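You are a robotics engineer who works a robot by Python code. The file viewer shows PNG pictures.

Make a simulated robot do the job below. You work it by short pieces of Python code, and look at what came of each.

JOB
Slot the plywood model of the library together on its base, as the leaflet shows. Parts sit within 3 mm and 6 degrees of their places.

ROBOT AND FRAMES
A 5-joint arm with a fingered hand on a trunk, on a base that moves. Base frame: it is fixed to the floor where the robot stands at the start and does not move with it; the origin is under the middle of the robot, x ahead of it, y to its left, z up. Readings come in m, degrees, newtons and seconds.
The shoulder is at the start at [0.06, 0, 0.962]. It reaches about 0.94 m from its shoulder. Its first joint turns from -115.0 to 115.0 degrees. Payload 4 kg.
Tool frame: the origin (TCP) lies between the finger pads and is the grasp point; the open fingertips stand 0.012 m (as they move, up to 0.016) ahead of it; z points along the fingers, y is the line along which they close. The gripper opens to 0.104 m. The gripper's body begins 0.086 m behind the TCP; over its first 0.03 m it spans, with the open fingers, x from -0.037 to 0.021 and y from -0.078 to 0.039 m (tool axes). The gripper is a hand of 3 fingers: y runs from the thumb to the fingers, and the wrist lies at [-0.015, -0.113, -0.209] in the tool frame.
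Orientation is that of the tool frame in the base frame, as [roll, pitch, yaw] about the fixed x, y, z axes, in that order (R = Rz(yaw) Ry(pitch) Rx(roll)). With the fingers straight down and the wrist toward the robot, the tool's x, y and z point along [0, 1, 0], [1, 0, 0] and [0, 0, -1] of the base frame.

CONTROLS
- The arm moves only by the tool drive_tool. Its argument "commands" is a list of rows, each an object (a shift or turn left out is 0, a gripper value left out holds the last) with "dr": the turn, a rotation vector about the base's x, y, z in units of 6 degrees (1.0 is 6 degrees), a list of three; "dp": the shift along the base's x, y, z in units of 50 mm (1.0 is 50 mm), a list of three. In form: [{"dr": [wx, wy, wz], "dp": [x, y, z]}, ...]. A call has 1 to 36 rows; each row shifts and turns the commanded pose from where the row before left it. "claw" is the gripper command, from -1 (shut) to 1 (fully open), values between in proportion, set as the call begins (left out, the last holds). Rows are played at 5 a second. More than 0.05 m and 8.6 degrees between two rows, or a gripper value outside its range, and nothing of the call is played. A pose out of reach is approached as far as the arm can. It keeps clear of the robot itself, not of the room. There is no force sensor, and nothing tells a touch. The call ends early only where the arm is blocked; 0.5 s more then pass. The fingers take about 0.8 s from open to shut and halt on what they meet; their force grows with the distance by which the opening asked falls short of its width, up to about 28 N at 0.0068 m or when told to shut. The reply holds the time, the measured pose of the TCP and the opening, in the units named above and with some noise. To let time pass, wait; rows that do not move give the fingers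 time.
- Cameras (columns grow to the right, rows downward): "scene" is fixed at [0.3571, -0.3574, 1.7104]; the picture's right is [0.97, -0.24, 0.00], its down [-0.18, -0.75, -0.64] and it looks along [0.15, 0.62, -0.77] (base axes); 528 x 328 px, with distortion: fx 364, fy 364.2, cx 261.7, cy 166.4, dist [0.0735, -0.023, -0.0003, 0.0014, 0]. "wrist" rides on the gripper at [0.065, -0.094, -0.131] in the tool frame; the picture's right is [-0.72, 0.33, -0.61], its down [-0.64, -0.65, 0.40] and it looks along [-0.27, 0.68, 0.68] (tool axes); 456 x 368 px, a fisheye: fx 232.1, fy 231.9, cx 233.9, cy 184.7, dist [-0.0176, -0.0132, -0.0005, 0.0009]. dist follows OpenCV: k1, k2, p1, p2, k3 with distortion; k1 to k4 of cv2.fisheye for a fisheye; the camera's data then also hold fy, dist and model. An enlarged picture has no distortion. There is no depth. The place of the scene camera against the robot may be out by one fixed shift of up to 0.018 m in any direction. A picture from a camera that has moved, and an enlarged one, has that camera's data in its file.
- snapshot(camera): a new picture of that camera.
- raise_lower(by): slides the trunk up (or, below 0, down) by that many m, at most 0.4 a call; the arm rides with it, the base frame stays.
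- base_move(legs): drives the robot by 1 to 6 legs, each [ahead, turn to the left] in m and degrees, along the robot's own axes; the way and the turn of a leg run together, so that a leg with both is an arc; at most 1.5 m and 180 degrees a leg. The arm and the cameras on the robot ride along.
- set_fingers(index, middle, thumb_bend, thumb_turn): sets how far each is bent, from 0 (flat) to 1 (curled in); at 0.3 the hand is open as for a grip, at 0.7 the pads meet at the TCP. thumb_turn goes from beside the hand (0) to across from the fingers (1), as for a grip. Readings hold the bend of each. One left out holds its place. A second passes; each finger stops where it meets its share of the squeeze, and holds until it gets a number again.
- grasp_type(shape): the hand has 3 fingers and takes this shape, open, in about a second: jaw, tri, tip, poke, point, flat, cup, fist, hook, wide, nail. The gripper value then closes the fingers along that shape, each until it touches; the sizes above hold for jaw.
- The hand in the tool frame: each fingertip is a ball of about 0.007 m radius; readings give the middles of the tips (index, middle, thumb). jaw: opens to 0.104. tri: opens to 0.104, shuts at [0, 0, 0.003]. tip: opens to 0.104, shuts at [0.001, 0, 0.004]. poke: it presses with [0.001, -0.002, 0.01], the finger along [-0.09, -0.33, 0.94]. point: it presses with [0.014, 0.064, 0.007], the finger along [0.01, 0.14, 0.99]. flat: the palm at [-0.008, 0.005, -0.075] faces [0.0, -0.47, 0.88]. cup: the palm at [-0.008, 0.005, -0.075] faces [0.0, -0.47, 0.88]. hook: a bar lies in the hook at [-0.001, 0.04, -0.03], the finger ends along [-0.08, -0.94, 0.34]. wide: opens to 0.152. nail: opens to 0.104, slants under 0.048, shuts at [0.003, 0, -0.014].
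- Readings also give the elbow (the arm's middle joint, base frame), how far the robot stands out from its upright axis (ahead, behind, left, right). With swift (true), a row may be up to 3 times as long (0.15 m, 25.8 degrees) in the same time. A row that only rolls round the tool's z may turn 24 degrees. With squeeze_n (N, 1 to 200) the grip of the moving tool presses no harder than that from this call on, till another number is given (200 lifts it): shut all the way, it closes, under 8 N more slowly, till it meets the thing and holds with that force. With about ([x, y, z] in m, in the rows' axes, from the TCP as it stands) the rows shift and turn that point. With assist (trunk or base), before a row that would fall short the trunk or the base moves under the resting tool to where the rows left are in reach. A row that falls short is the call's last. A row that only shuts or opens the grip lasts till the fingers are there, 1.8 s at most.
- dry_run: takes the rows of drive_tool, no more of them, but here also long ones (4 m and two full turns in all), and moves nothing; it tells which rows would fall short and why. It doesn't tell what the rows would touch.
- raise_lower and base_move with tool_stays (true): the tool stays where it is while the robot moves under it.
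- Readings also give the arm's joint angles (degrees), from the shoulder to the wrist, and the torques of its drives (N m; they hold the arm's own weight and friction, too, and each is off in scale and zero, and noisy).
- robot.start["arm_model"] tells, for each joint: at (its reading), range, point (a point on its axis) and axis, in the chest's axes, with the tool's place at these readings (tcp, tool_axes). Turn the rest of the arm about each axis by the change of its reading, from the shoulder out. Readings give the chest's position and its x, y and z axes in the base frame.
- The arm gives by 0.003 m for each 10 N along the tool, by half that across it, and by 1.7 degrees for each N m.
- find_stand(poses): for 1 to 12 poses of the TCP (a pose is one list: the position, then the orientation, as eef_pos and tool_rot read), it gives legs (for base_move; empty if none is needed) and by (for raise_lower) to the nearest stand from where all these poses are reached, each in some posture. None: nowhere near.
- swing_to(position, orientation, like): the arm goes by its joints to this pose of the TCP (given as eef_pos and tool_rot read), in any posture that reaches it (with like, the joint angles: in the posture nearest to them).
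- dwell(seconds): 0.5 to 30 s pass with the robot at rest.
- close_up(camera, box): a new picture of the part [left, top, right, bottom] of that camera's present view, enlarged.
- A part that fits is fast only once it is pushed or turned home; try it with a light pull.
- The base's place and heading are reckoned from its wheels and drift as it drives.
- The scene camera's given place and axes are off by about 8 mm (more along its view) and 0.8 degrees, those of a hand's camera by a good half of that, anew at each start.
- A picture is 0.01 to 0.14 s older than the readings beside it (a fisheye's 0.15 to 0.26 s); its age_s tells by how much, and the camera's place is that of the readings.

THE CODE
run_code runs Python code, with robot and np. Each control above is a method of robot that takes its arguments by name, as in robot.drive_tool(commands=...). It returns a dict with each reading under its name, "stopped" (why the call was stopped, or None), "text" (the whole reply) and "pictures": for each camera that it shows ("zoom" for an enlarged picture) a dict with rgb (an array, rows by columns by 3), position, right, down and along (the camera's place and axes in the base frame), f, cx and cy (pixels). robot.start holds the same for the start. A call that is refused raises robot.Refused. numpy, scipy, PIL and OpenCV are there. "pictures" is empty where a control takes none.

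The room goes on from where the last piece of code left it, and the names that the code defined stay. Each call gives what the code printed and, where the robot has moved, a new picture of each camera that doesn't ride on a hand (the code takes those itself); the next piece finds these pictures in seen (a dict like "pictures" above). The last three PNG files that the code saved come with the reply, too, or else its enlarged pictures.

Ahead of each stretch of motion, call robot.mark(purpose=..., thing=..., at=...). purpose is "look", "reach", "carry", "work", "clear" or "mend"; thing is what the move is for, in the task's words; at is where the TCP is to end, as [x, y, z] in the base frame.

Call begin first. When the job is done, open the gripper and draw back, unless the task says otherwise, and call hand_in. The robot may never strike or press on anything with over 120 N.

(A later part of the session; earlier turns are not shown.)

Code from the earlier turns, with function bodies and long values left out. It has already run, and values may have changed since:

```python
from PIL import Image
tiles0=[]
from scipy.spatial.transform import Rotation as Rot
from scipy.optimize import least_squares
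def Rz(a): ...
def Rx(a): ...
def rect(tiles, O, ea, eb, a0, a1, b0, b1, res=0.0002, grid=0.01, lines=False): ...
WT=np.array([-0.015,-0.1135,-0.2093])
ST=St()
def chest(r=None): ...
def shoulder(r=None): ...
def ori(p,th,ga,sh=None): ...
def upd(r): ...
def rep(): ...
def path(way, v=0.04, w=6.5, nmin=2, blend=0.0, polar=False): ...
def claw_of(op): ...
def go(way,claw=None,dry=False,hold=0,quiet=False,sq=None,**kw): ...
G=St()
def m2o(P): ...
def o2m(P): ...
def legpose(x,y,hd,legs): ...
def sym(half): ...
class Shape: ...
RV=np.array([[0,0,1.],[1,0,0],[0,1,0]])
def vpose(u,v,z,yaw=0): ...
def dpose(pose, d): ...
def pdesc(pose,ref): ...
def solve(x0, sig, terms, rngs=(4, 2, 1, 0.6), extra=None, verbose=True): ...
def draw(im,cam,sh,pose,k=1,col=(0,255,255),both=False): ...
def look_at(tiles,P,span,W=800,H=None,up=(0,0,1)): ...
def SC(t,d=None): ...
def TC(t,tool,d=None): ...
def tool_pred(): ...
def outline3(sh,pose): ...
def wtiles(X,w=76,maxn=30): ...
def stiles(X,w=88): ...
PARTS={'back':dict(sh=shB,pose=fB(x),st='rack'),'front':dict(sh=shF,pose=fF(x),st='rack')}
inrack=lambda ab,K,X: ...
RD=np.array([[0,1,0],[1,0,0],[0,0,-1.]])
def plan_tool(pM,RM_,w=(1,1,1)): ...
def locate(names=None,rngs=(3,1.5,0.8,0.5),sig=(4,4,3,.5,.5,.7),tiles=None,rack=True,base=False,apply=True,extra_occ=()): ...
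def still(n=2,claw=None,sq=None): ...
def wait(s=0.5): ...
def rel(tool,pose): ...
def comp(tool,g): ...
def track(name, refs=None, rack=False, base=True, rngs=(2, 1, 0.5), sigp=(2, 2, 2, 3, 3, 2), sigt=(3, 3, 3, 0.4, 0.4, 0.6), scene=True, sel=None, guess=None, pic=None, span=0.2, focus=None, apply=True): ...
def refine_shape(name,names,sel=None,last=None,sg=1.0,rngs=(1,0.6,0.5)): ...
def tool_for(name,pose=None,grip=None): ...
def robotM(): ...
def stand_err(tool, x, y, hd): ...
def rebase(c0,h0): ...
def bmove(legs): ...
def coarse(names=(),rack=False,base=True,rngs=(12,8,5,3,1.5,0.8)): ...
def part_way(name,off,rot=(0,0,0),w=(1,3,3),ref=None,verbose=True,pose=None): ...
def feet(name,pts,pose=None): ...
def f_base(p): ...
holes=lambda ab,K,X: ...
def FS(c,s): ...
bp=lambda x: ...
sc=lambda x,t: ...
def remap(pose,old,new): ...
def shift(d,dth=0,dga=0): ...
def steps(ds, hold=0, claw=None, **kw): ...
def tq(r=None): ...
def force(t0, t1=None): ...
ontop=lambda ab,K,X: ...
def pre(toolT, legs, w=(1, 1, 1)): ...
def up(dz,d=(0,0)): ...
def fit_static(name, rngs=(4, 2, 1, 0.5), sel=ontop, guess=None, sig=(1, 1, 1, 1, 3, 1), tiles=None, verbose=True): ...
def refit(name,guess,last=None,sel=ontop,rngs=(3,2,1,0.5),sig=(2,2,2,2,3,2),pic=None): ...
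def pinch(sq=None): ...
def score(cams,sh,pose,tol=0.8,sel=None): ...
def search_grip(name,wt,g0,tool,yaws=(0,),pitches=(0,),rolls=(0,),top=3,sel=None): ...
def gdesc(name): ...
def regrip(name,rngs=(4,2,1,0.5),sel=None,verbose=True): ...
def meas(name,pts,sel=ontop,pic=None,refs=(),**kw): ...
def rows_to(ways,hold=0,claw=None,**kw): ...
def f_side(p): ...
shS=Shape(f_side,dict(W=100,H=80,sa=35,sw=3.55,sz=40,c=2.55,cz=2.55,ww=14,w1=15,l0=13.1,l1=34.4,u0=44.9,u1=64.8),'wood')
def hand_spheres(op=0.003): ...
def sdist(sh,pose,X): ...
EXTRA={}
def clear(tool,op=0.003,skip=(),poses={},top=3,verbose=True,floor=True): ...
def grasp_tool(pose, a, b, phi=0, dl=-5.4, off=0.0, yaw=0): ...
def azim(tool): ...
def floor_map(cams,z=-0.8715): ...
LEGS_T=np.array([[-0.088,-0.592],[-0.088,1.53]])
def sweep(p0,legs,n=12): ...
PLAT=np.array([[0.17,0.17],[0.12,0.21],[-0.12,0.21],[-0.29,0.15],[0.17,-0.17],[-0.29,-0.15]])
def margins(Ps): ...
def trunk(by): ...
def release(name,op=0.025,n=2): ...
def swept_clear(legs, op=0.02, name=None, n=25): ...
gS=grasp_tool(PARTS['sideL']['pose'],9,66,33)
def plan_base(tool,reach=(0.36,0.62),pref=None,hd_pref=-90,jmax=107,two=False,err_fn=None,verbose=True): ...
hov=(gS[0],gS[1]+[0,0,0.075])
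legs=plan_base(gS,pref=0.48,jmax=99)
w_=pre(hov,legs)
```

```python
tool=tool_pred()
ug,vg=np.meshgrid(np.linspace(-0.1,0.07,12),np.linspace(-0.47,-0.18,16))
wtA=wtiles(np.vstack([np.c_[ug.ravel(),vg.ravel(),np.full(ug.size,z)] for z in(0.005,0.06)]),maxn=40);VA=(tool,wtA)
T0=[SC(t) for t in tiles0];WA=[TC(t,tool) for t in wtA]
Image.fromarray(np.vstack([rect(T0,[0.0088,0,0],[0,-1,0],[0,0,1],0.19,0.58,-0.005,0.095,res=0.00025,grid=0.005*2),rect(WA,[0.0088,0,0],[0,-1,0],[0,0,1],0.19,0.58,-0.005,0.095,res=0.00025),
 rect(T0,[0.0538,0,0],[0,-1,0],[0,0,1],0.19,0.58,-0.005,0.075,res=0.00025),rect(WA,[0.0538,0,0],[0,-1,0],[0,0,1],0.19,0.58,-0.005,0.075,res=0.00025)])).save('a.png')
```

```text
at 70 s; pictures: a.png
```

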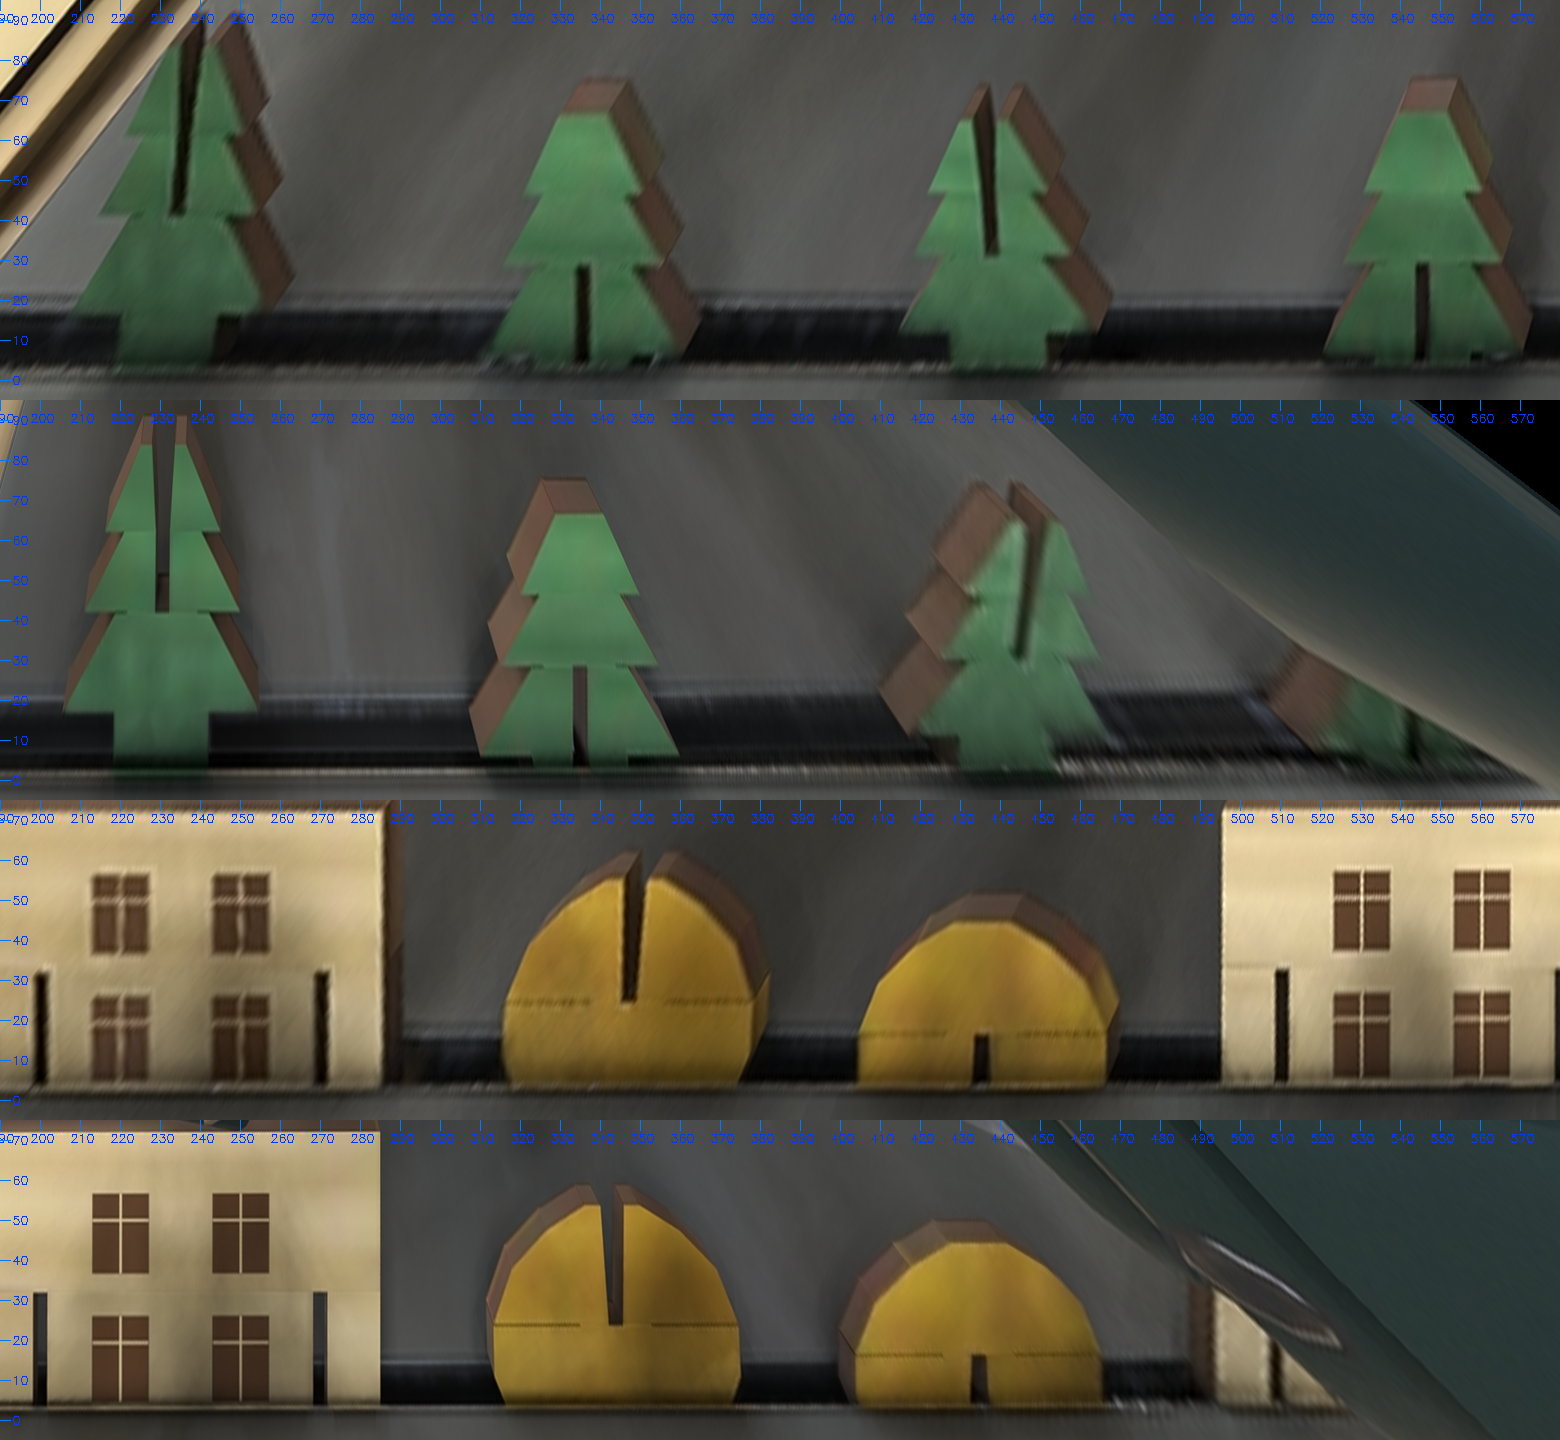

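```python
def f_tree(p):
    body=[(p['tr'],0),(p['tr'],p['h1']),(p['o1'],p['h1']),(p['i2'],p['h2']),(p['o2'],p['h2']),(p['i3'],p['h3']),(p['o3'],p['h3']),(p['tp'],p['H'])];sw=p['sw']/2
    if p['A']:half=[(p['tw']-p['c2'],-p['bt']),(p['tw'],-p['bt']+p['c2']),(p['tw'],0)]+body+[(p['sm'],p['H']),(sw,p['sz'])]
    else:half=[(sw,p['sz']),(sw,p['cz']),(sw+p['c'],0)]+body
    return sym(half),[],[]
TP=dict(tr=12,h1=14,o1=24.5,i2=11.5,h2=37,o2=19,i3=9,h3=54.5,o3=14.5,tp=6,H=75,sw=3.55,sz=37,sm=3,tw=8,c2=1.75,bt=8,c=2.5,cz=2.5)
shTA=Shape(f_tree,dict(TP,A=1),'green',step=1.0);shTB=Shape(f_tree,dict(TP,A=0),'green',step=1.0)
def f_dome(p):
    body=[(p['a%d'%i],p['b%d'%i]) for i in range(6)];sw=p['sw']/2
    if p['A']:half=[(p['tw']-p['c2'],-p['bt']),(p['tw'],-p['bt']+p['c2']),(p['tw'],0)]+body+[(p['sm'],p['b5']),(sw,p['sz'])]
    else:half=[(sw,p['sz']),(sw,p['cz']),(sw+p['c'],0)]+body
    return sym(half),[],[]
DP=dict(a0=27,b0=0,a1=30.5,b1=11,a2=30.8,b2=24.5,a3=26,b3=38,a4=16,b4=49,a5=5.5,b5=53,sw=3.55,sz=24.5,sm=3,tw=15,c2=1.75,bt=8,c=2.5,cz=2.5)
shDA=Shape(f_dome,dict(DP,A=1),'yellow',step=1.0);shDB=Shape(f_dome,dict(DP,A=0),'yellow',step=1.0)
for n,sh,u,v,z,le in(('treeA1',shTA,10.6,-231.5,0,2.5),('treeB1',shTB,10.3,-335.5,-8,0),('treeA2',shTA,10.0,-440.5,0,-2.5),('treeB2',shTB,10.3,-545.5,-8,0),('domeA',shDA,55.3,-345,0,1.5),('domeB',shDB,55.3,-435,-8,0)):
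    PARTS[n]=dict(sh=sh,pose=dpose(vpose(u,v,z),[0,0,0,0,le,0]),st='rack')
def fit_group(names,pars,views,sel=inrack,rngs=(3,2,1.2,0.7,0.5),sg=1.5,sigp=(0.5,4,0.3,0.3,3,0.5),stl=None):
    n0=len(pars);p0={n:dict(PARTS[n]['sh'].par) for n in names};terms=[]
    for i,n in enumerate(names):
        pr=lambda x,n=n:dict(p0[n],**{k:float(v) for k,v in zip(pars,x[:n0])});pp=lambda x,i=i,ps=PARTS[n]['pose']:dpose(ps,x[n0+6*i:n0+6*i+6]);sh=PARTS[n]['sh']
        terms.append(dict(name='s',tiles=stl or tiles0,cam=lambda x,t:SC(t),sh=sh,pose=pp,par=pr,sel=sel,thr=3))
        for tl_,wt_ in views:terms.append(dict(name='w',tiles=wt_,cam=lambda x,t,tl_=tl_:TC(t,tl_),sh=sh,pose=pp,par=pr,sel=sel,thr=3))
    x,sd=solve(np.r_[[p0[names[0]][k] for k in pars],np.zeros(6*len(names))],np.r_[[sg]*n0,list(sigp)*len(names)],terms,rngs=rngs)
    print({k:round(float(v),2) for k,v in zip(pars,x[:n0])})
    for i,n in enumerate(names):PARTS[n]['pose']=dpose(PARTS[n]['pose'],x[n0+6*i:n0+6*i+6]);print(n,pdesc(PARTS[n]['pose'],vpose(0,0,0)))
fit_group(['treeA1','treeB1','treeA2','treeB2'],['tr','h1','o1','i2','h2','o2','i3','h3','o3','tp','H','sz','sm'],[VA])
fit_group(['domeA','domeB'],['a1','b1','a2','b2','a3','b3','a4','b4','a5','b5','sz','sm'],[VA])
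c=look_at(WA,[0.03,-0.33,0.035],0.3,1500,700);im=c['rgb'].copy()
for n,p in PARTS.items():
    if p['st']=='rack':draw(im,c,p['sh'],p['pose'])
Image.fromarray(im).save('a.png')
gS=grasp_tool(PARTS['sideL']['pose'],9,66,33);clear(gS,0.026,skip=['sideL'])
w2_,e=plan_tool(gS[1],gS[0]);print(e)
```

```text
s:258/0.15 w:272/0.14 s:196/0.16 w:204/0.10 s:259/0.14 w:254/0.19 s:201/0.11 w:33/0.11
{'tr': 11.94, 'h1': 13.83, 'o1': 24.88, 'i2': 11.78, 'h2': 35.78, 'o2': 20.02, 'i3': 9.98, 'h3': 53.66, 'o3': 15.04, 'tp': 6.03, 'H': 73.68, 'sz': 35.86, 'sm': 2.48}
treeA1 [  10.59 -230.1    -0.09   -0.02    2.49    0.03]
treeB1 [  10.45 -335.15   -7.99    0.01    0.11    0.15]
treeA2 [  10.3  -440.17   -0.17   -0.1    -2.22    0.06]
treeB2 [  10.81 -545.06   -7.94    0.17   -0.05    0.05]
s:159/0.11 w:159/0.09 s:118/0.13 w:118/0.17
{'a1': 31.16, 'b1': 10.61, 'a2': 30.96, 'b2': 22.97, 'a3': 25.85, 'b3': 35.94, 'a4': 16.48, 'b4': 45.1, 'a5': 6.83, 'b5': 50.66, 'sz': 22.52, 'sm': 2.97}
domeA [  55.81 -345.1    -1.43   -0.09    2.1     0.03]
domeB [  55.55 -435.05   -7.07    0.03    0.14    0.17]
  clearance [(-1.0, 'treeA1', 'thumb1'), (37.1, 'floor', 'middle0'), (59.5, 'treeB1', 'palmB1')]
[0.0429 0.026  0.0612]
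at 70 s; pictures: a.png
```

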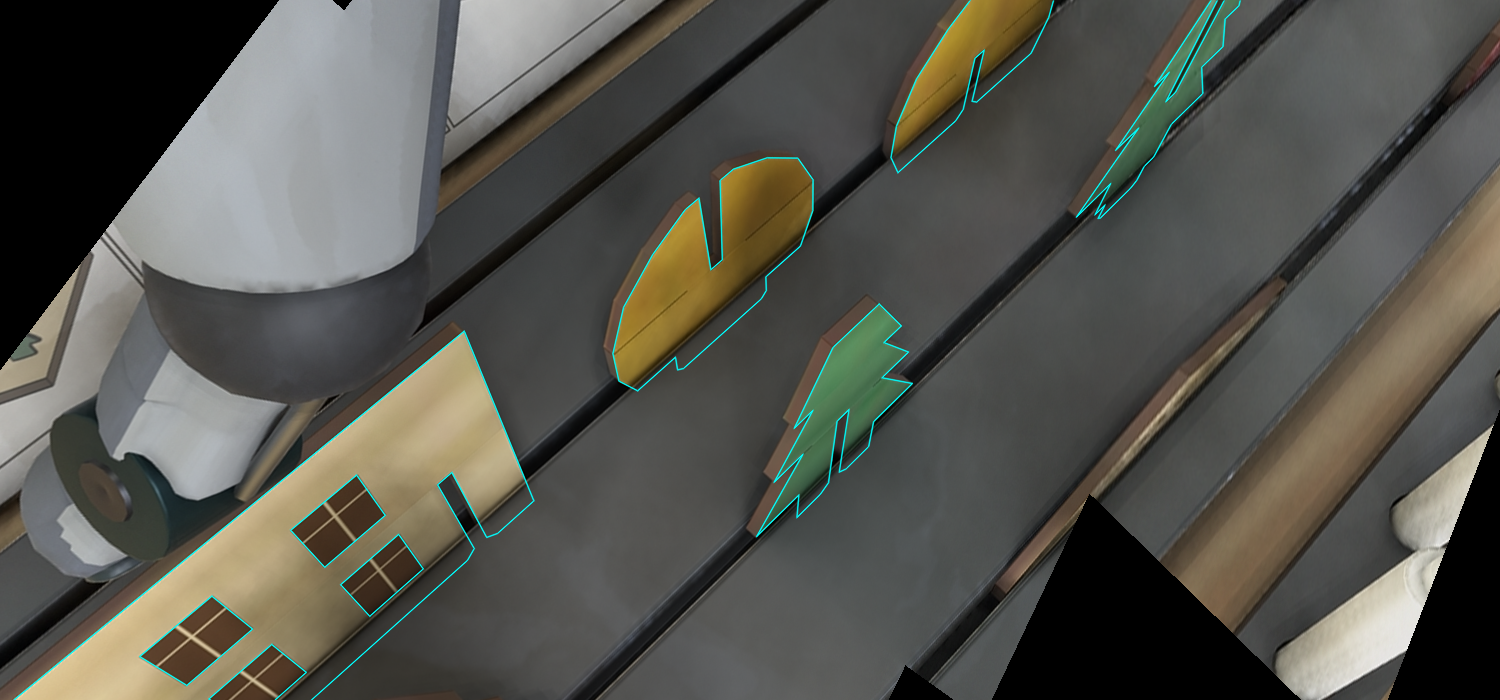

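```python
gS=grasp_tool(PARTS['sideL']['pose'],9,67,33,off=0.7)
for dz in(0,0.01,0.02,0.03):clear((gS[0],gS[1]+[0,0,dz]),0.014,skip=['sideL'],top=1)
w2_,e=plan_tool(gS[1],gS[0])
go([(w2_[0]+[0,0,0.04],w2_[1],w2_[2]),w2_],v=0.02,blend=0.01,claw=claw_of(0.014),quiet=True);wait();rep()
tool=locate(['sideL','treeA1','front'],base=True);print('off',((tool[1]-gS[1])*1000).round(2));clear(tool,0.014,skip=['sideL'],top=2)
def views(P,span=0.16,name='v.png',draws=(),W=800):
    P=np.asarray(P);tool=tool_pred();g=np.linspace(-span/2,span/2,5);X=np.array([[a,b,c] for a in g for b in g for c in g])*0.8+P;ims=[]
    for tls in([TC(t,tool) for t in wtiles(X,w=90,maxn=16)],[SC(t) for t in stiles(X)]):
        if not tls:continue
        c=look_at(tls,P,span,W,700);im=c['rgb'].copy()
        for n in draws:draw(im,c,PARTS[n]['sh'],PARTS[n]['pose'])
        ims.append(im)
    Image.fromarray(np.hstack(ims)).save(name)
views(tool[1]+[-0.01,0,0],0.13)
```

```text
clearance [(4.0, 'treeA1', 'thumb1')]
  clearance [(9.5, 'treeA1', 'thumb0')]
  clearance [(15.6, 'treeA1', 'thumb0')]
  clearance [(21.6, 'treeA1', 'thumb0')]
t 71.9 p [0.5771 0.2546 0.9327] dp(mm) [-0.2   0.82 -1.08] dR [-0.17 -0.13  0.28] open 0.0115 J [-99.6, 31.7, 109.1, -12.6, 44.0] tq [-0.04, -18.89, -6.75, -0.79, -0.1] chest [0.0749, -0.1247, 1.0713]
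sideL:177/1.19 treeA1:268/0.22 front:700/0.27 rack:279/1.15 base:289/0.35
tool moved vs prediction [ 1.35 -0.07  0.01 -0.08  0.07 -0.06] sd [0.03 0.01 0.06 0.02 0.02 0.01] 
 tool in M [  57.36 -226.12   58.99] rot [33.02 -4.99 -1.53]
off [ 1.35 -0.07  0.01]
  clearance [(5.2, 'treeA1', 'thumb1'), (37.6, 'floor', 'middle0')]
at 72 s; pictures: scene, v.png
```

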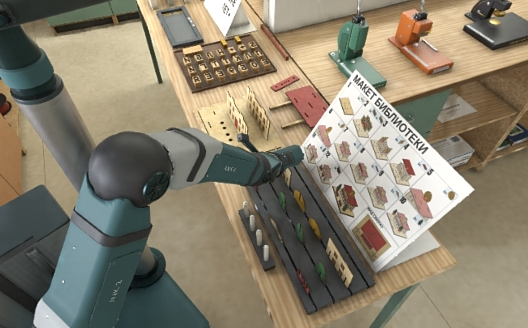

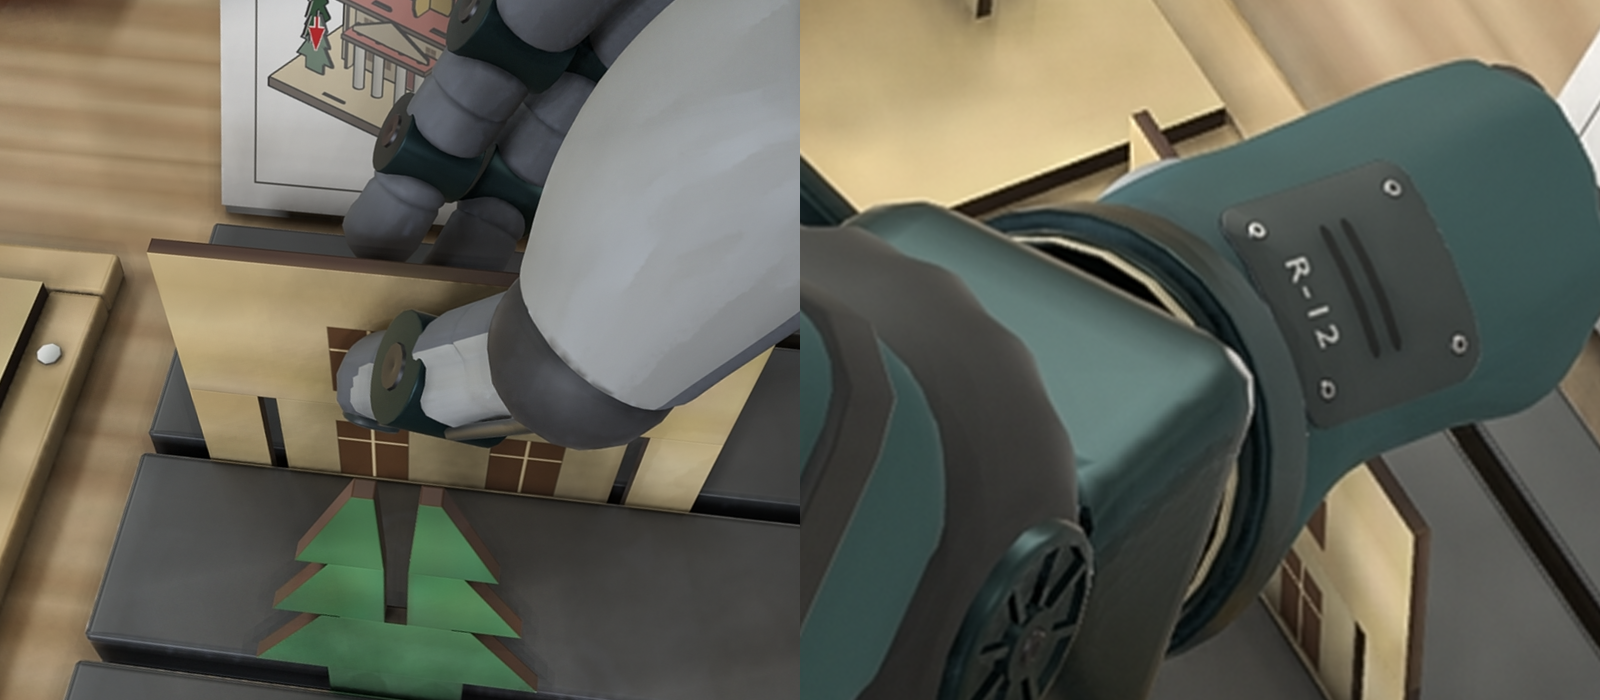

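```python
print(ST.r['bend'],ST.r['fingertips'])
PARTS['sideL']['pose']=dpose(PARTS['sideL']['pose'],[0.3,0,0,0,2,0])
track('sideL',refs=['front','treeA1'],base=True,sel=inrack,rngs=(4,2,1,0.5),scene=False);print(pdesc(PARTS['sideL']['pose'],vpose(0,0,0)))
still(3,claw=claw_of(0.001),sq=6);wait();print(ST.r['opening'],ST.r['bend'],ST.r['fingertips'])
track('sideL',refs=['front','treeA1'],base=True,sel=inrack,rngs=(4,2,1,0.5),scene=False,pic=True,span=0.14,focus=[0.055,-0.235,0.04]);print(pdesc(PARTS['sideL']['pose'],vpose(0,0,0)))
def gdesc(name,phi=None):
    P=PARTS[name];g=P['grip'];phi=P.get('phi',0) if phi is None else phi;R=RD@g[0]@RV.T@Rx(phi)
    print('grip: rot about x-pinch,side,along',np.degrees(Rot.from_matrix(R).as_rotvec()).round(2),'TCP in part',(-g[0].T@g[1]*1000).round(2),ST.r['opening'],ST.r['bend'],ST.r['fingertips'])
PARTS['sideL']['phi']=33;gdesc('sideL')
```

```text
[0.64, 0.64, 0.65, 1.0] [[0.0064, 0.0144, 0.0045], [-0.011, 0.0142, 0.0037], [-0.0004, -0.0146, 0.0033]]
w:255/0.13 front:688/0.25 treeA1:266/0.21 base:170/0.25
tool vs pred [-0.15 -0.11  0.24 -0.09  0.04 -0.05]  part vs pred [-0.33 -0.13 -0.06 -0.13 -3.19 -0.08] sd [0.07 0.05 0.12 0.05 0.08 0.07]
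tool M [  57.21 -226.23   59.24] rot [32.93 -4.96 -1.59] | part [  20.11 -310.07   -8.09   -0.84   -0.79   90.03] (from goal)
[  55.11 -235.07   -8.09   -0.03   -1.04    0.03]
0.0001 [0.7, 0.7, 0.69, 1.0] [[0.0062, 0.006, 0.0038], [-0.011, 0.0055, 0.0044], [0.0004, -0.008, 0.0024]]
w:188/0.10 front:690/0.25 treeA1:268/0.22 base:171/0.26
tool vs pred [-0.02 -0.02 -0.05  0.    0.02 -0.01]  part vs pred [-0.3   0.06 -6.33  0.4   3.36  0.14] sd [0.1  0.05 0.12 0.05 0.11 0.1 ]
tool M [  57.19 -226.24   59.19] rot [32.93 -4.95 -1.6 ] | part [  19.81 -310.01  -14.42    2.11    1.53   90.16] (from goal)
[  54.81 -235.01  -14.42    0.37    2.32    0.17]
grip: rot about x-pinch,side,along [ 0.36  7.17 -1.  ] TCP in part [ 9.23 73.59 -0.58] 0.0001 [0.7, 0.7, 0.69, 1.0] [[0.0062, 0.006, 0.0038], [-0.011, 0.0055, 0.0044], [0.0004, -0.008, 0.0024]]
at 74 s; pictures: scene, t.png
```

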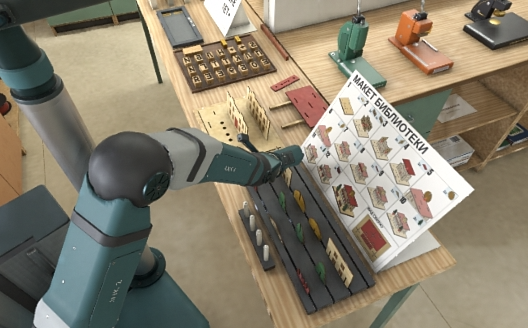

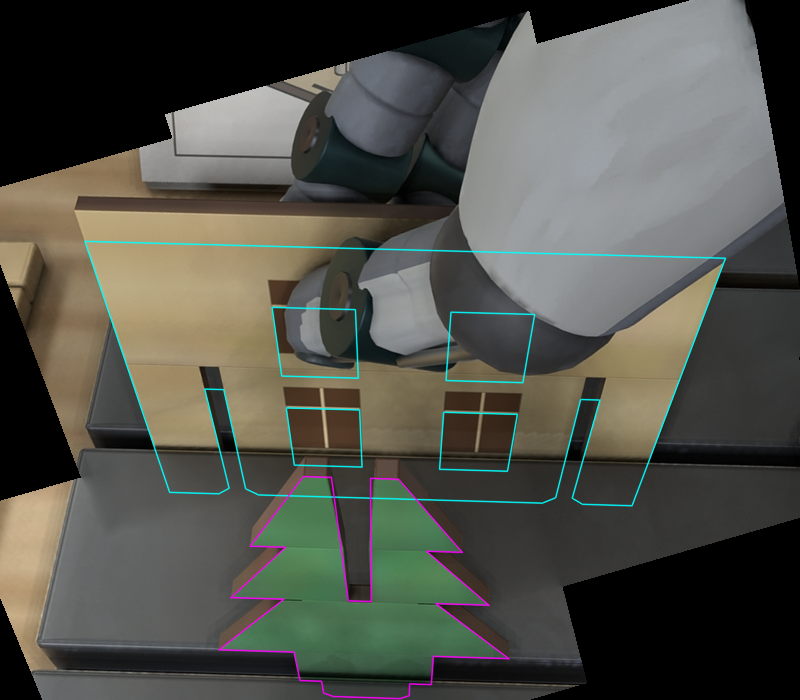

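```python
P=PARTS['sideL'];P['pose']=dpose(vpose(55.2,-235.05,-8),[0,0,0,0,2.3,0]);P['grip']=rel(tool_pred(),P['pose']);P['st']='held'
robot.mark(purpose='carry',thing='side wall',at=[float(a) for a in m2o(tool_for('sideL')[1])])
go([shift([0.8,0,20]),shift([2,0,125])],v=0.03,blend=0.01,quiet=True);wait()
def regrip(name,rngs=(4,2,1,0.5),sel=None,verbose=True,force_search=False):
    P=PARTS[name];tool=tool_pred();ps=comp(tool,P['grip']);wt=wtiles(outline3(P['sh'],ps));cams=[TC(t,tool) for t in wt]
    def one(ps,rn=rngs):
        pp=lambda x:dpose(ps,x);T=dict(name='w',tiles=wt,cam=lambda x,t:TC(t,tool),sh=P['sh'],pose=pp,sel=sel,thr=4)
        x,_=solve(np.zeros(6),[3,3,3,3,3,3],[T],rngs=rn,verbose=False);return score(cams,P['sh'],pp(x),0.3,sel)/len(P['sh'].ab),pp(x)
    best=one(ps)
    b2=one(ps,(1.5,0.8,0.5));best=max(best,b2,key=lambda a:a[0])
    if force_search or best[0]<0.85*P.get('score',0.6):
        for ya in(-8,-4,0,4,8):
            for pi in(-4,0,4):
                Rr=tool[0]@Rz(ya)@Rx(pi)@tool[0].T;best=max(best,one((Rr@ps[0],tool[1]+Rr@(ps[1]-tool[1]))),key=lambda a:a[0])
    P['grip']=rel(tool,best[1]);P['pose']=best[1];P['score']=best[0];print('score %.2f'%best[0],end=' ');gdesc(name)
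    c=look_at(cams,best[1][1]+best[1][0]@np.r_[P['sh'].ab.mean(0),0]/1000,np.ptp(P['sh'].ab,axis=0).max()/1000*1.3,800,700);im=c['rgb'].copy();draw(im,c,P['sh'],best[1]);Image.fromarray(im).save('g.png')
    ST.last=dict(tool=tool,pose=best[1],wt=wt,st=[])
regrip('sideL');wait();regrip('sideL')
pose=refine_shape('sideL',['c','cz','sz','sw','l0','l1','u0','u1','H'],rngs=(1.5,1,0.6,0.4))
R_,t_=pose
Image.fromarray(rect([TC(t,ST.last['tool']) for t in ST.last['wt']],t_-R_[:,2]*0.0015,-R_[:,0],R_[:,1],-0.06,0.06,-0.008,0.045,res=0.0001,grid=0.005)).save('b.png')
```

```text
score 0.61 grip: rot about x-pinch,side,along [0.27 6.68 0.5 ] TCP in part [ 9.26 66.56 -0.44] 0.0001 [0.7, 0.7, 0.69, 1.0] [[0.006, 0.0052, 0.0034], [-0.0123, 0.0059, 0.0045], [0.0004, -0.008, 0.0024]]
score 0.60 grip: rot about x-pinch,side,along [0.3  6.69 0.53] TCP in part [ 9.26 66.66 -0.53] 0.0001 [0.7, 0.7, 0.69, 1.0] [[0.006, 0.0052, 0.0034], [-0.0123, 0.0059, 0.0045], [0.0004, -0.008, 0.0024]]
w:395/0.15
[-0.    0.   -0.   -0.    0.02 -0.01] {'c': 2.47, 'cz': 2.46, 'sz': 40.19, 'sw': 3.61, 'l0': 13.13, 'l1': 34.41, 'u0': 43.17, 'u1': 64.84, 'H': 79.96} [0.25 0.25 0.22 0.04 0.1  0.14 0.22 0.22 0.21]
at 77 s; pictures: scene, g.png, b.png
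```

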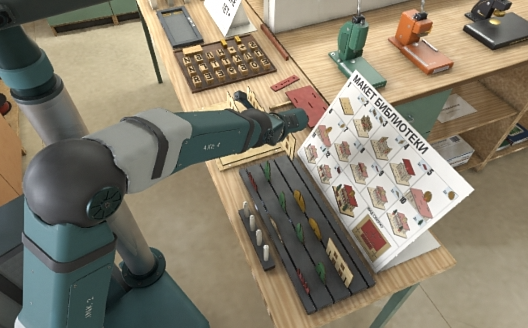

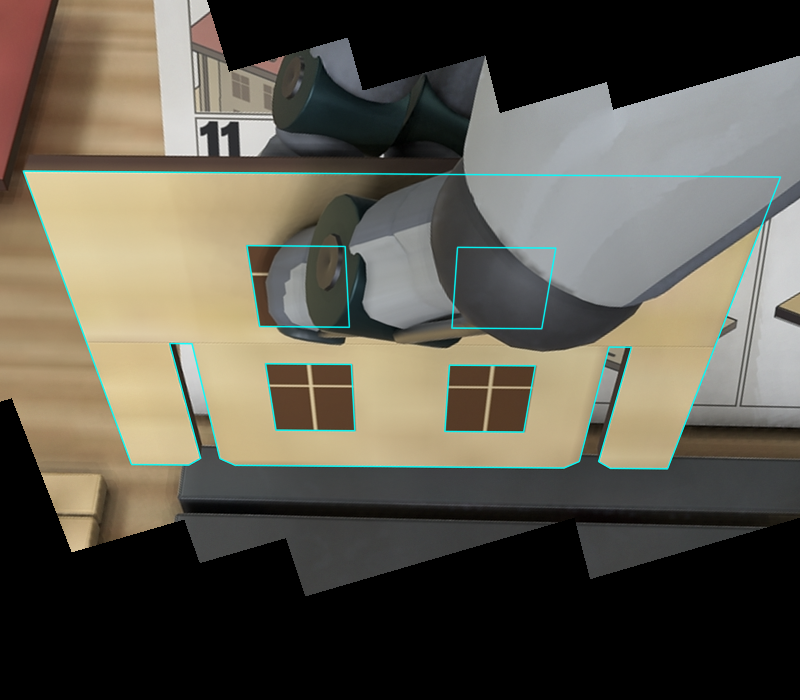

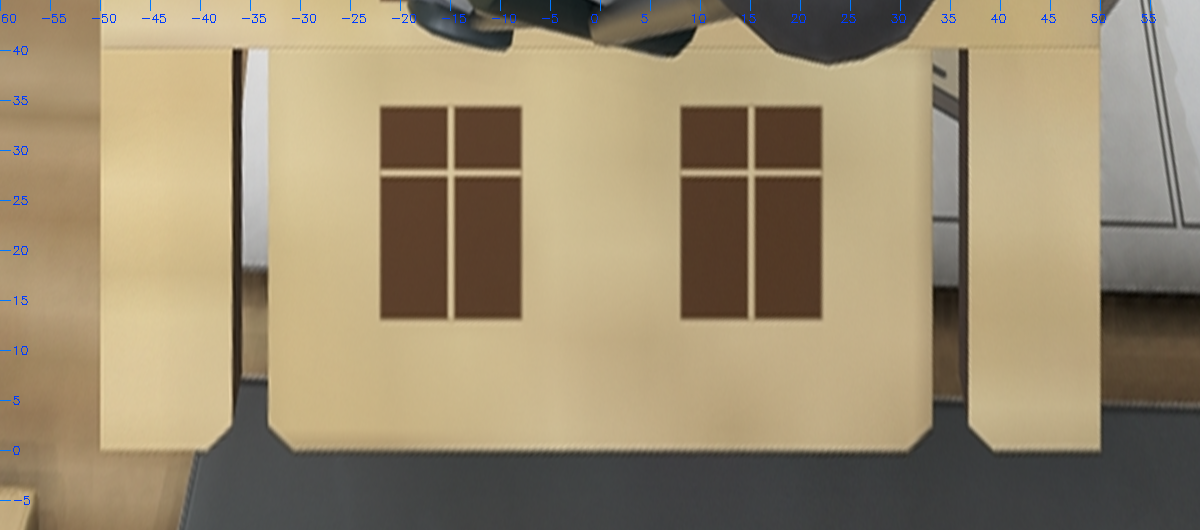

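```python
shS.par.update(u0=44.9,sz=40,H=80);shS.build()
T_=tool_for('sideL');print(azim(T_),T_[1])
legs=plan_base(T_,reach=(0.4,0.655),pref=0.64,jmax=99)
hovp=dpose(PARTS['sideL']['goal'],[4.7,0,115,0,0,0]);hov=tool_for('sideL',hovp)
w_=pre(hov,legs);print(w_,o2m(w_[0]))
go([w_],polar=True,dry=True)
```

```text
(np.float64(-60.83492476963445), np.float64(52.28137974899323)) [0.0443 0.0755 0.0667]
legs [[0.0, -25.925], [-1.377, -0.119]] cost 1.42 from [ -0.493  -0.531 -68.337] to [ -0.389   0.843 -94.38 ] err,reach,J1 [  0.002   0.655 -33.743] margins leg/table/back [0.055, 0.04, 0.167]
(array([ 0.8679, -0.5144,  1.0562]), np.float64(127.81474002860008), np.float64(43.67909601798832)) [ 0.2375 -1.0276  0.1817]
24 rows; every row is in reach
fingertips at the last pose, as now bent (base frame): [[0.875, -0.513, 1.055], [0.863, -0.523, 1.045], [0.864, -0.505, 1.051]]
at 77 s; pictures: scene
```

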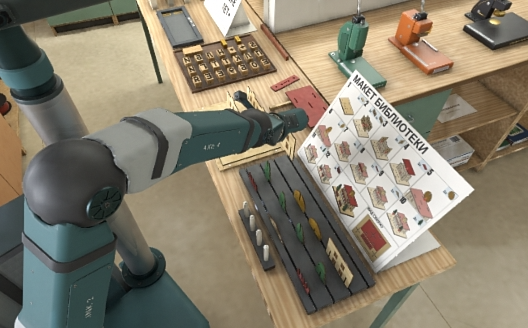

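```python
def part_clear(name,pose,skip=()):
    sh=PARTS[name]['sh'];X=outline3(sh,pose)[sh.K==0][::3];res=[]
    for n,p in PARTS.items():
        if n==name or n in skip or p['st']=='held' or np.linalg.norm(p['pose'][1]-pose[1])>0.35:continue
        res.append((round(float(sdist(p['sh'],p['pose'],X).min()-sh.t/2),1),n))
    for n,(a,b,r) in EXTRA.items():
        if n in skip or n==name:continue
        t=np.clip((X-a)@(b-a)/((b-a)@(b-a)),0,1);res.append((round(float((np.linalg.norm(X-(a+t[:,None]*(b-a)),axis=1)-r).min()*1000),1),n))
    inl=(X[:,1]<-0.15)&(X[:,1]>-0.60)&(X[:,2]<0.27);res.append((round(float(np.where(inl,(140.4+(X[:,2]*1000+10)*0.555-X[:,0]*1000)*0.874,999).min()),1),'leaflet'))
    return min(res)
def held():
    h_=[n for n,p in PARTS.items() if p['st']=='held'];return h_[0] if h_ else None
def tools_clear(tools,op=0.02,skip=(),label=''):
    hn=held();m=[];mp=[]
    for t in tools:
        m.append((clear(t,op,skip=skip,verbose=False),(t[1]*1000).round().tolist()))
        if hn:mp.append((*part_clear(hn,comp(t,PARTS[hn]['grip']),skip),(t[1]*1000).round().tolist()))
    print('  ',label,'hand clearance',min(m),'part',min(mp) if mp else None,'largest u %.0f'%max(a[1][0] for a in m));return min(min(m)[0],min(mp)[0] if mp else 999)
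def path_clear(way,op=0.02,skip=(),**kw):
    kw=dict(kw,v=0.012,w=3);E=path(way,**kw)
    return tools_clear([(G.tilt@Rz(-G.a)@ori(e[:3],e[3],e[4])[0],o2m(e[:3])) for e in E],op,skip,'arm path')
def swept_clear(legs,op=0.02,n=30,start=None):
    p0=robotM();t0_=tool_pred() if start is None else (G.tilt@Rz(-G.a)@ori(*start)[0],o2m(start[0]));T=[]
    for P in sweep(p0,legs,n):
        Rr=Rz(P[2]-p0[2]);T.append((Rr@t0_[0],np.array([P[0],P[1],0])+Rr@(t0_[1]-[p0[0],p0[1],0])))
    return tools_clear(T,op,(),'drive')
def polar_way(az,R,z,th,ga):
    return (np.r_[ST.sh[:2]+R*np.array([np.cos(np.radians(az+G.a)),np.sin(np.radians(az+G.a))]),m2o([0,0,z])[2]],th,ga)
way=[polar_way(8,0.57,0.185,w_[1],w_[2]),polar_way(-14,0.60,0.185,w_[1],w_[2]),w_]
c1=path_clear(way,0.003,polar=True,blend=0.05);c2=swept_clear(legs,0.003,start=w_)
if min(c1,c2)>15:
    go(way,polar=True,blend=0.05,v=0.045,w=7)
    Wr=robot.snapshot(camera='wrist')['pictures']['wrist'];Image.fromarray(floor_map([TC(Wr,tool_pred())])).save('a.png')
    bmove(legs)
    tool=coarse(['front'],rngs=(20,14,10,7,5,3,1.5,0.8))
    regrip('sideL')
    pose=track('sideL',refs=['front','back'],pic=True,span=0.3,focus=[0.03,0.04,0.09])
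```

```text
arm path hand clearance (105.4, [97.0, -486.0, 185.0]) part (47.8, 'sideR', [98.0, -509.0, 185.0]) largest u 237
   drive hand clearance (81.7, [42.0, -16.0, 182.0]) part (25.6, 'front', [46.0, 30.0, 182.0]) largest u 230
t 82.1 p [ 0.8674 -0.5131  1.0547] dp(mm) [-0.46  1.34 -1.55] dR [-0.51 -0.02  0.34] open 0.0001 J [-34.1, 55.2, 44.8, 27.6, 43.1] tq [-0.12, -24.84, -9.31, -0.8, -0.09] chest [0.0749, -0.1248, 1.0713]
base planned [ -0.3894   0.8426 -94.3802] reckoned [ -0.3945   0.8614 -94.7261]
t 90.9 p [0.5161 0.568  1.0549] dp(mm) [ 1.05  1.89 -1.35] dR [-0.56  0.29  0.58] open 0.0001 J [-34.1, 55.2, 44.7, 27.6, 43.1] tq [0.04, -25.34, -9.02, -0.86, -0.14] chest [-0.0221, 1.2676, 1.071]
front:158/0.43 base:465/0.07
tool moved vs prediction [16.4   8.82 -0.05  0.16  0.48  0.18] sd [0.07 0.2  0.11 0.07 0.02 0.02] 
 tool in M [ 55.63 100.55 181.61] rot [ 20.62 -30.45 -89.75]
score 0.47 grip: rot about x-pinch,side,along [0.95 7.04 3.15] TCP in part [ 8.93 66.4  -0.95] 0.0001 [0.7, 0.7, 0.69, 1.0] [[0.006, 0.0052, 0.0034], [-0.0113, 0.007, 0.0045], [0.0004, -0.008, 0.0024]]
w:345/0.18 s:417/0.16 front:150/0.40 back:228/0.13 base:194/0.14
tool vs pred [-0.    0.06 -0.29 -0.03 -0.01  0.  ]  part vs pred [ 0.01 -0.05 -0.07  0.   -0.   -0.  ] sd [0.04 0.06 0.07 0.03 0.04 0.05]
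tool M [ 55.63 100.61 181.32] rot [ 20.61 -30.48 -89.74] | part [ 12.08  23.05 114.84  -1.03  -0.25   2.38] (from goal)
at 91 s; pictures: scene, a.png, g.png, t.png
```

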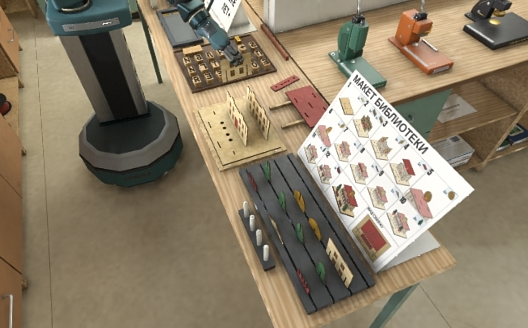

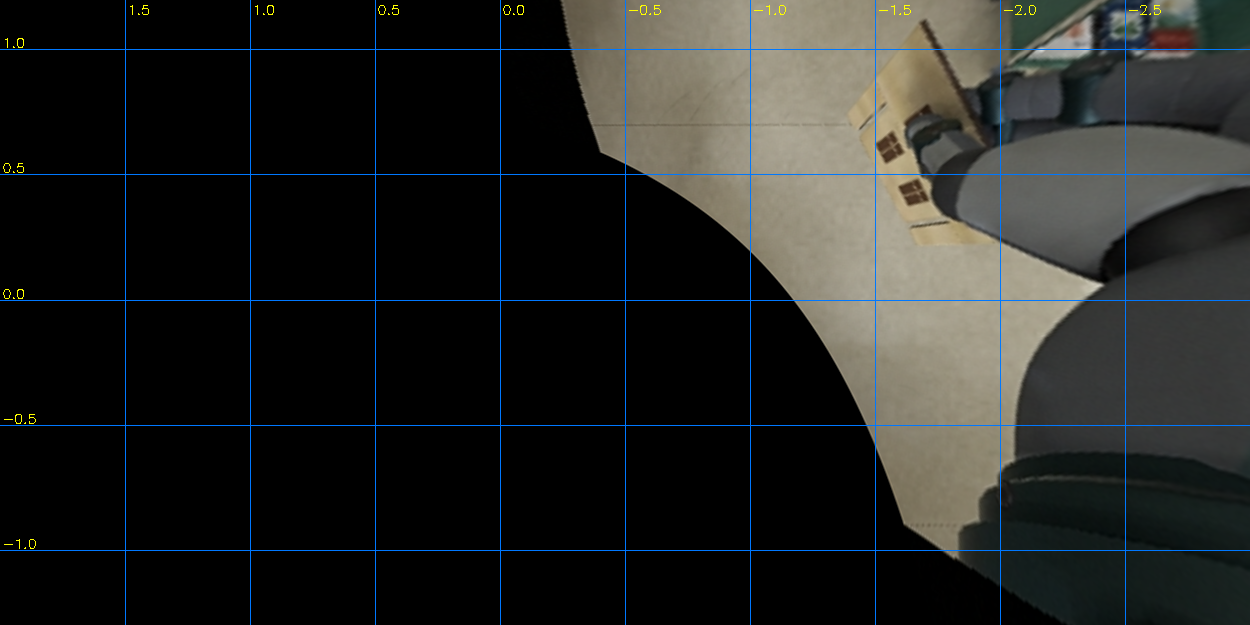

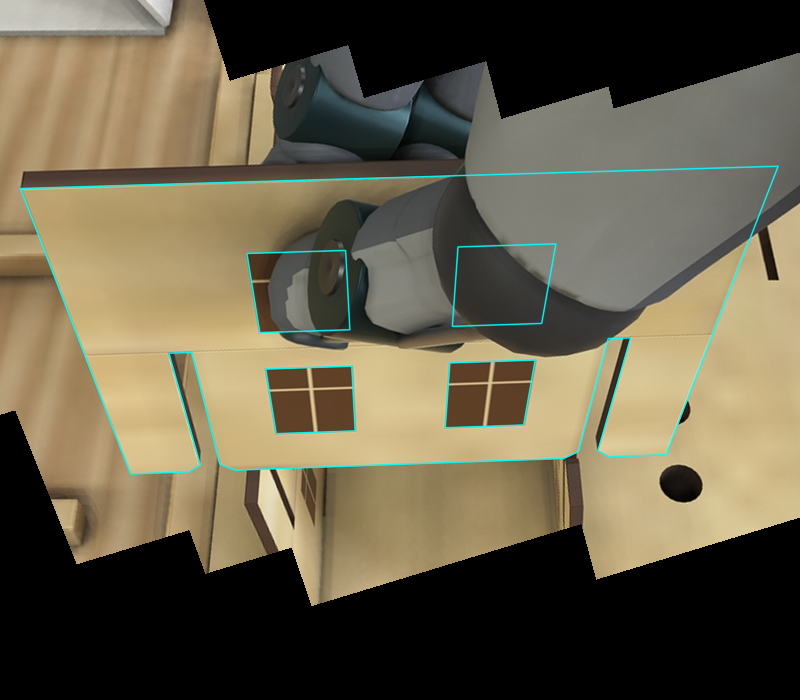

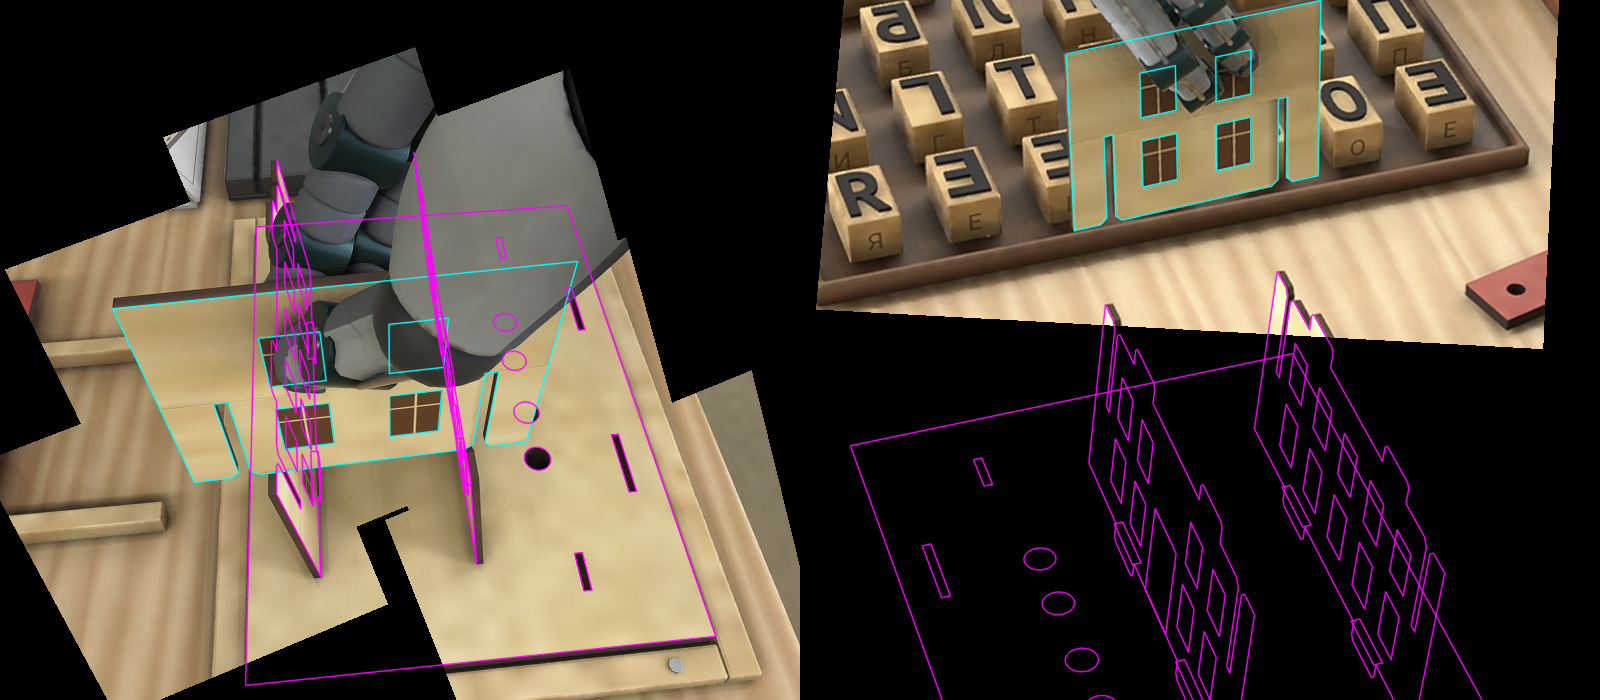

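```python
PARTS['sideL']['ref']=PARTS['sideR']['ref']=(0,0,0)
T_=tool_for('sideL');print(azim(T_),stand_err(T_,*robotM()))
part_way('sideL',[4.7,0,84],w=(3,1,3))
x,y,hd=robotM()
for L in(-0.02,0.02,0.04,0.06,0.08):print(L,stand_err(T_,*legpose(x,y,hd,[(L,0)])))
```

```text
(np.float64(-63.17328965894044), np.float64(51.038725318100774)) (np.float64(-0.8105854202891578), np.float64(0.6745029805758719), np.float64(-32.67607809674897))
plan: off [4.7, 0, 84] orientation left over [ 0.06 -0.95  0.15] th,ga 128.48 45.13
-0.02 (np.float64(0.08422595270630495), np.float64(0.6914220242795105), np.float64(-31.781266723753504))
0.02 (np.float64(-1.7511988006736772), np.float64(0.6577568897037066), np.float64(-33.616691477133486))
0.04 (np.float64(-2.7406751501905973), np.float64(0.6411973027856973), np.float64(-34.60616782665039))
0.06 (np.float64(-3.782284804333216), np.float64(0.624839048272923), np.float64(-35.647777480793025))
0.08 (np.float64(-4.879513547403079), np.float64(0.608698358297089), np.float64(-36.74500622386287))
at 91 s; pictures: none, as the robot has not moved
```

```python
WS=(3,1,3)
go([part_way('sideL',[4.7,-0.3,100],w=WS),part_way('sideL',[4.7,-0.3,83],w=WS)],v=0.02,blend=0.008,quiet=True)
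FS_=[(35,0,0),(-35,0,0)]
wait();regrip('sideL');d=meas('sideL',FS_,refs=['front','back'],pic=True,span=0.18,focus=[0.04,0.075,0.09])
if np.abs(d[:,1]+0.3).max()<1.8:
    go([part_way('sideL',[4.7,-0.3,70],w=WS),part_way('sideL',[4.7,-0.3,43],w=WS)],v=0.012,quiet=True)
    d=meas('sideL',FS_,refs=['front','back'],pic=True,span=0.18,focus=[0.04,0.075,0.06])
```

```text
plan: off [4.7, -0.3, 100] orientation left over [ 0.06 -0.94  0.14] th,ga 128.48 45.12
plan: off [4.7, -0.3, 83] orientation left over [ 0.06 -0.94  0.14] th,ga 128.48 45.12
score 0.46 grip: rot about x-pinch,side,along [0.96 6.99 2.45] TCP in part [ 8.64 66.19 -0.96] 0.0001 [0.7, 0.7, 0.69, 1.0] [[0.006, 0.0052, 0.0034], [-0.0113, 0.007, 0.0045], [0.0012, -0.0076, 0.0035]]
w:334/0.18 s:312/0.19 front:162/0.45 back:425/0.24 base:179/0.21
tool vs pred [-0.52 -0.85 -0.32 -0.08  0.08  0.08]  part vs pred [-0.1  -0.17 -0.3   0.07 -0.07  0.11] sd [0.05 0.05 0.06 0.03 0.06 0.05]
tool M [ 47.02  74.81 149.3 ] rot [ 21.4  -30.69 -92.07] | part [ 4.4  -0.84 82.67  0.39 -0.97 -0.27] (from goal)
  offsets from goal at [(35, 0, 0), (-35, 0, 0)] : [[4.4, -1.01, 83.26], [4.41, -0.67, 82.07]]
plan: off [4.7, -0.3, 70] orientation left over [ 0.04 -0.72  0.11] th,ga 128.29 44.63
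plan: off [4.7, -0.3, 43] orientation left over [ 0.04 -0.72  0.11] th,ga 128.29 44.63
w:271/0.31 s:243/0.34 front:108/0.33 back:517/0.30 base:131/0.19
tool vs pred [ 0.91  0.66 -0.17  0.46 -0.27 -0.27]  part vs pred [-0.3  -0.09 -0.08 -1.07 -0.02 -0.38] sd [0.04 0.05 0.06 0.04 0.06 0.07]
tool M [ 48.51  76.46 109.42] rot [ 21.53 -30.58 -92.  ] | part [ 5.64 -0.35 42.73 -0.57 -1.01 -0.53] (from goal)
  offsets from goal at [(35, 0, 0), (-35, 0, 0)] : [[5.63, -0.67, 43.35], [5.64, -0.03, 42.11]]
at 95 s; pictures: scene, g.png, t.png
```

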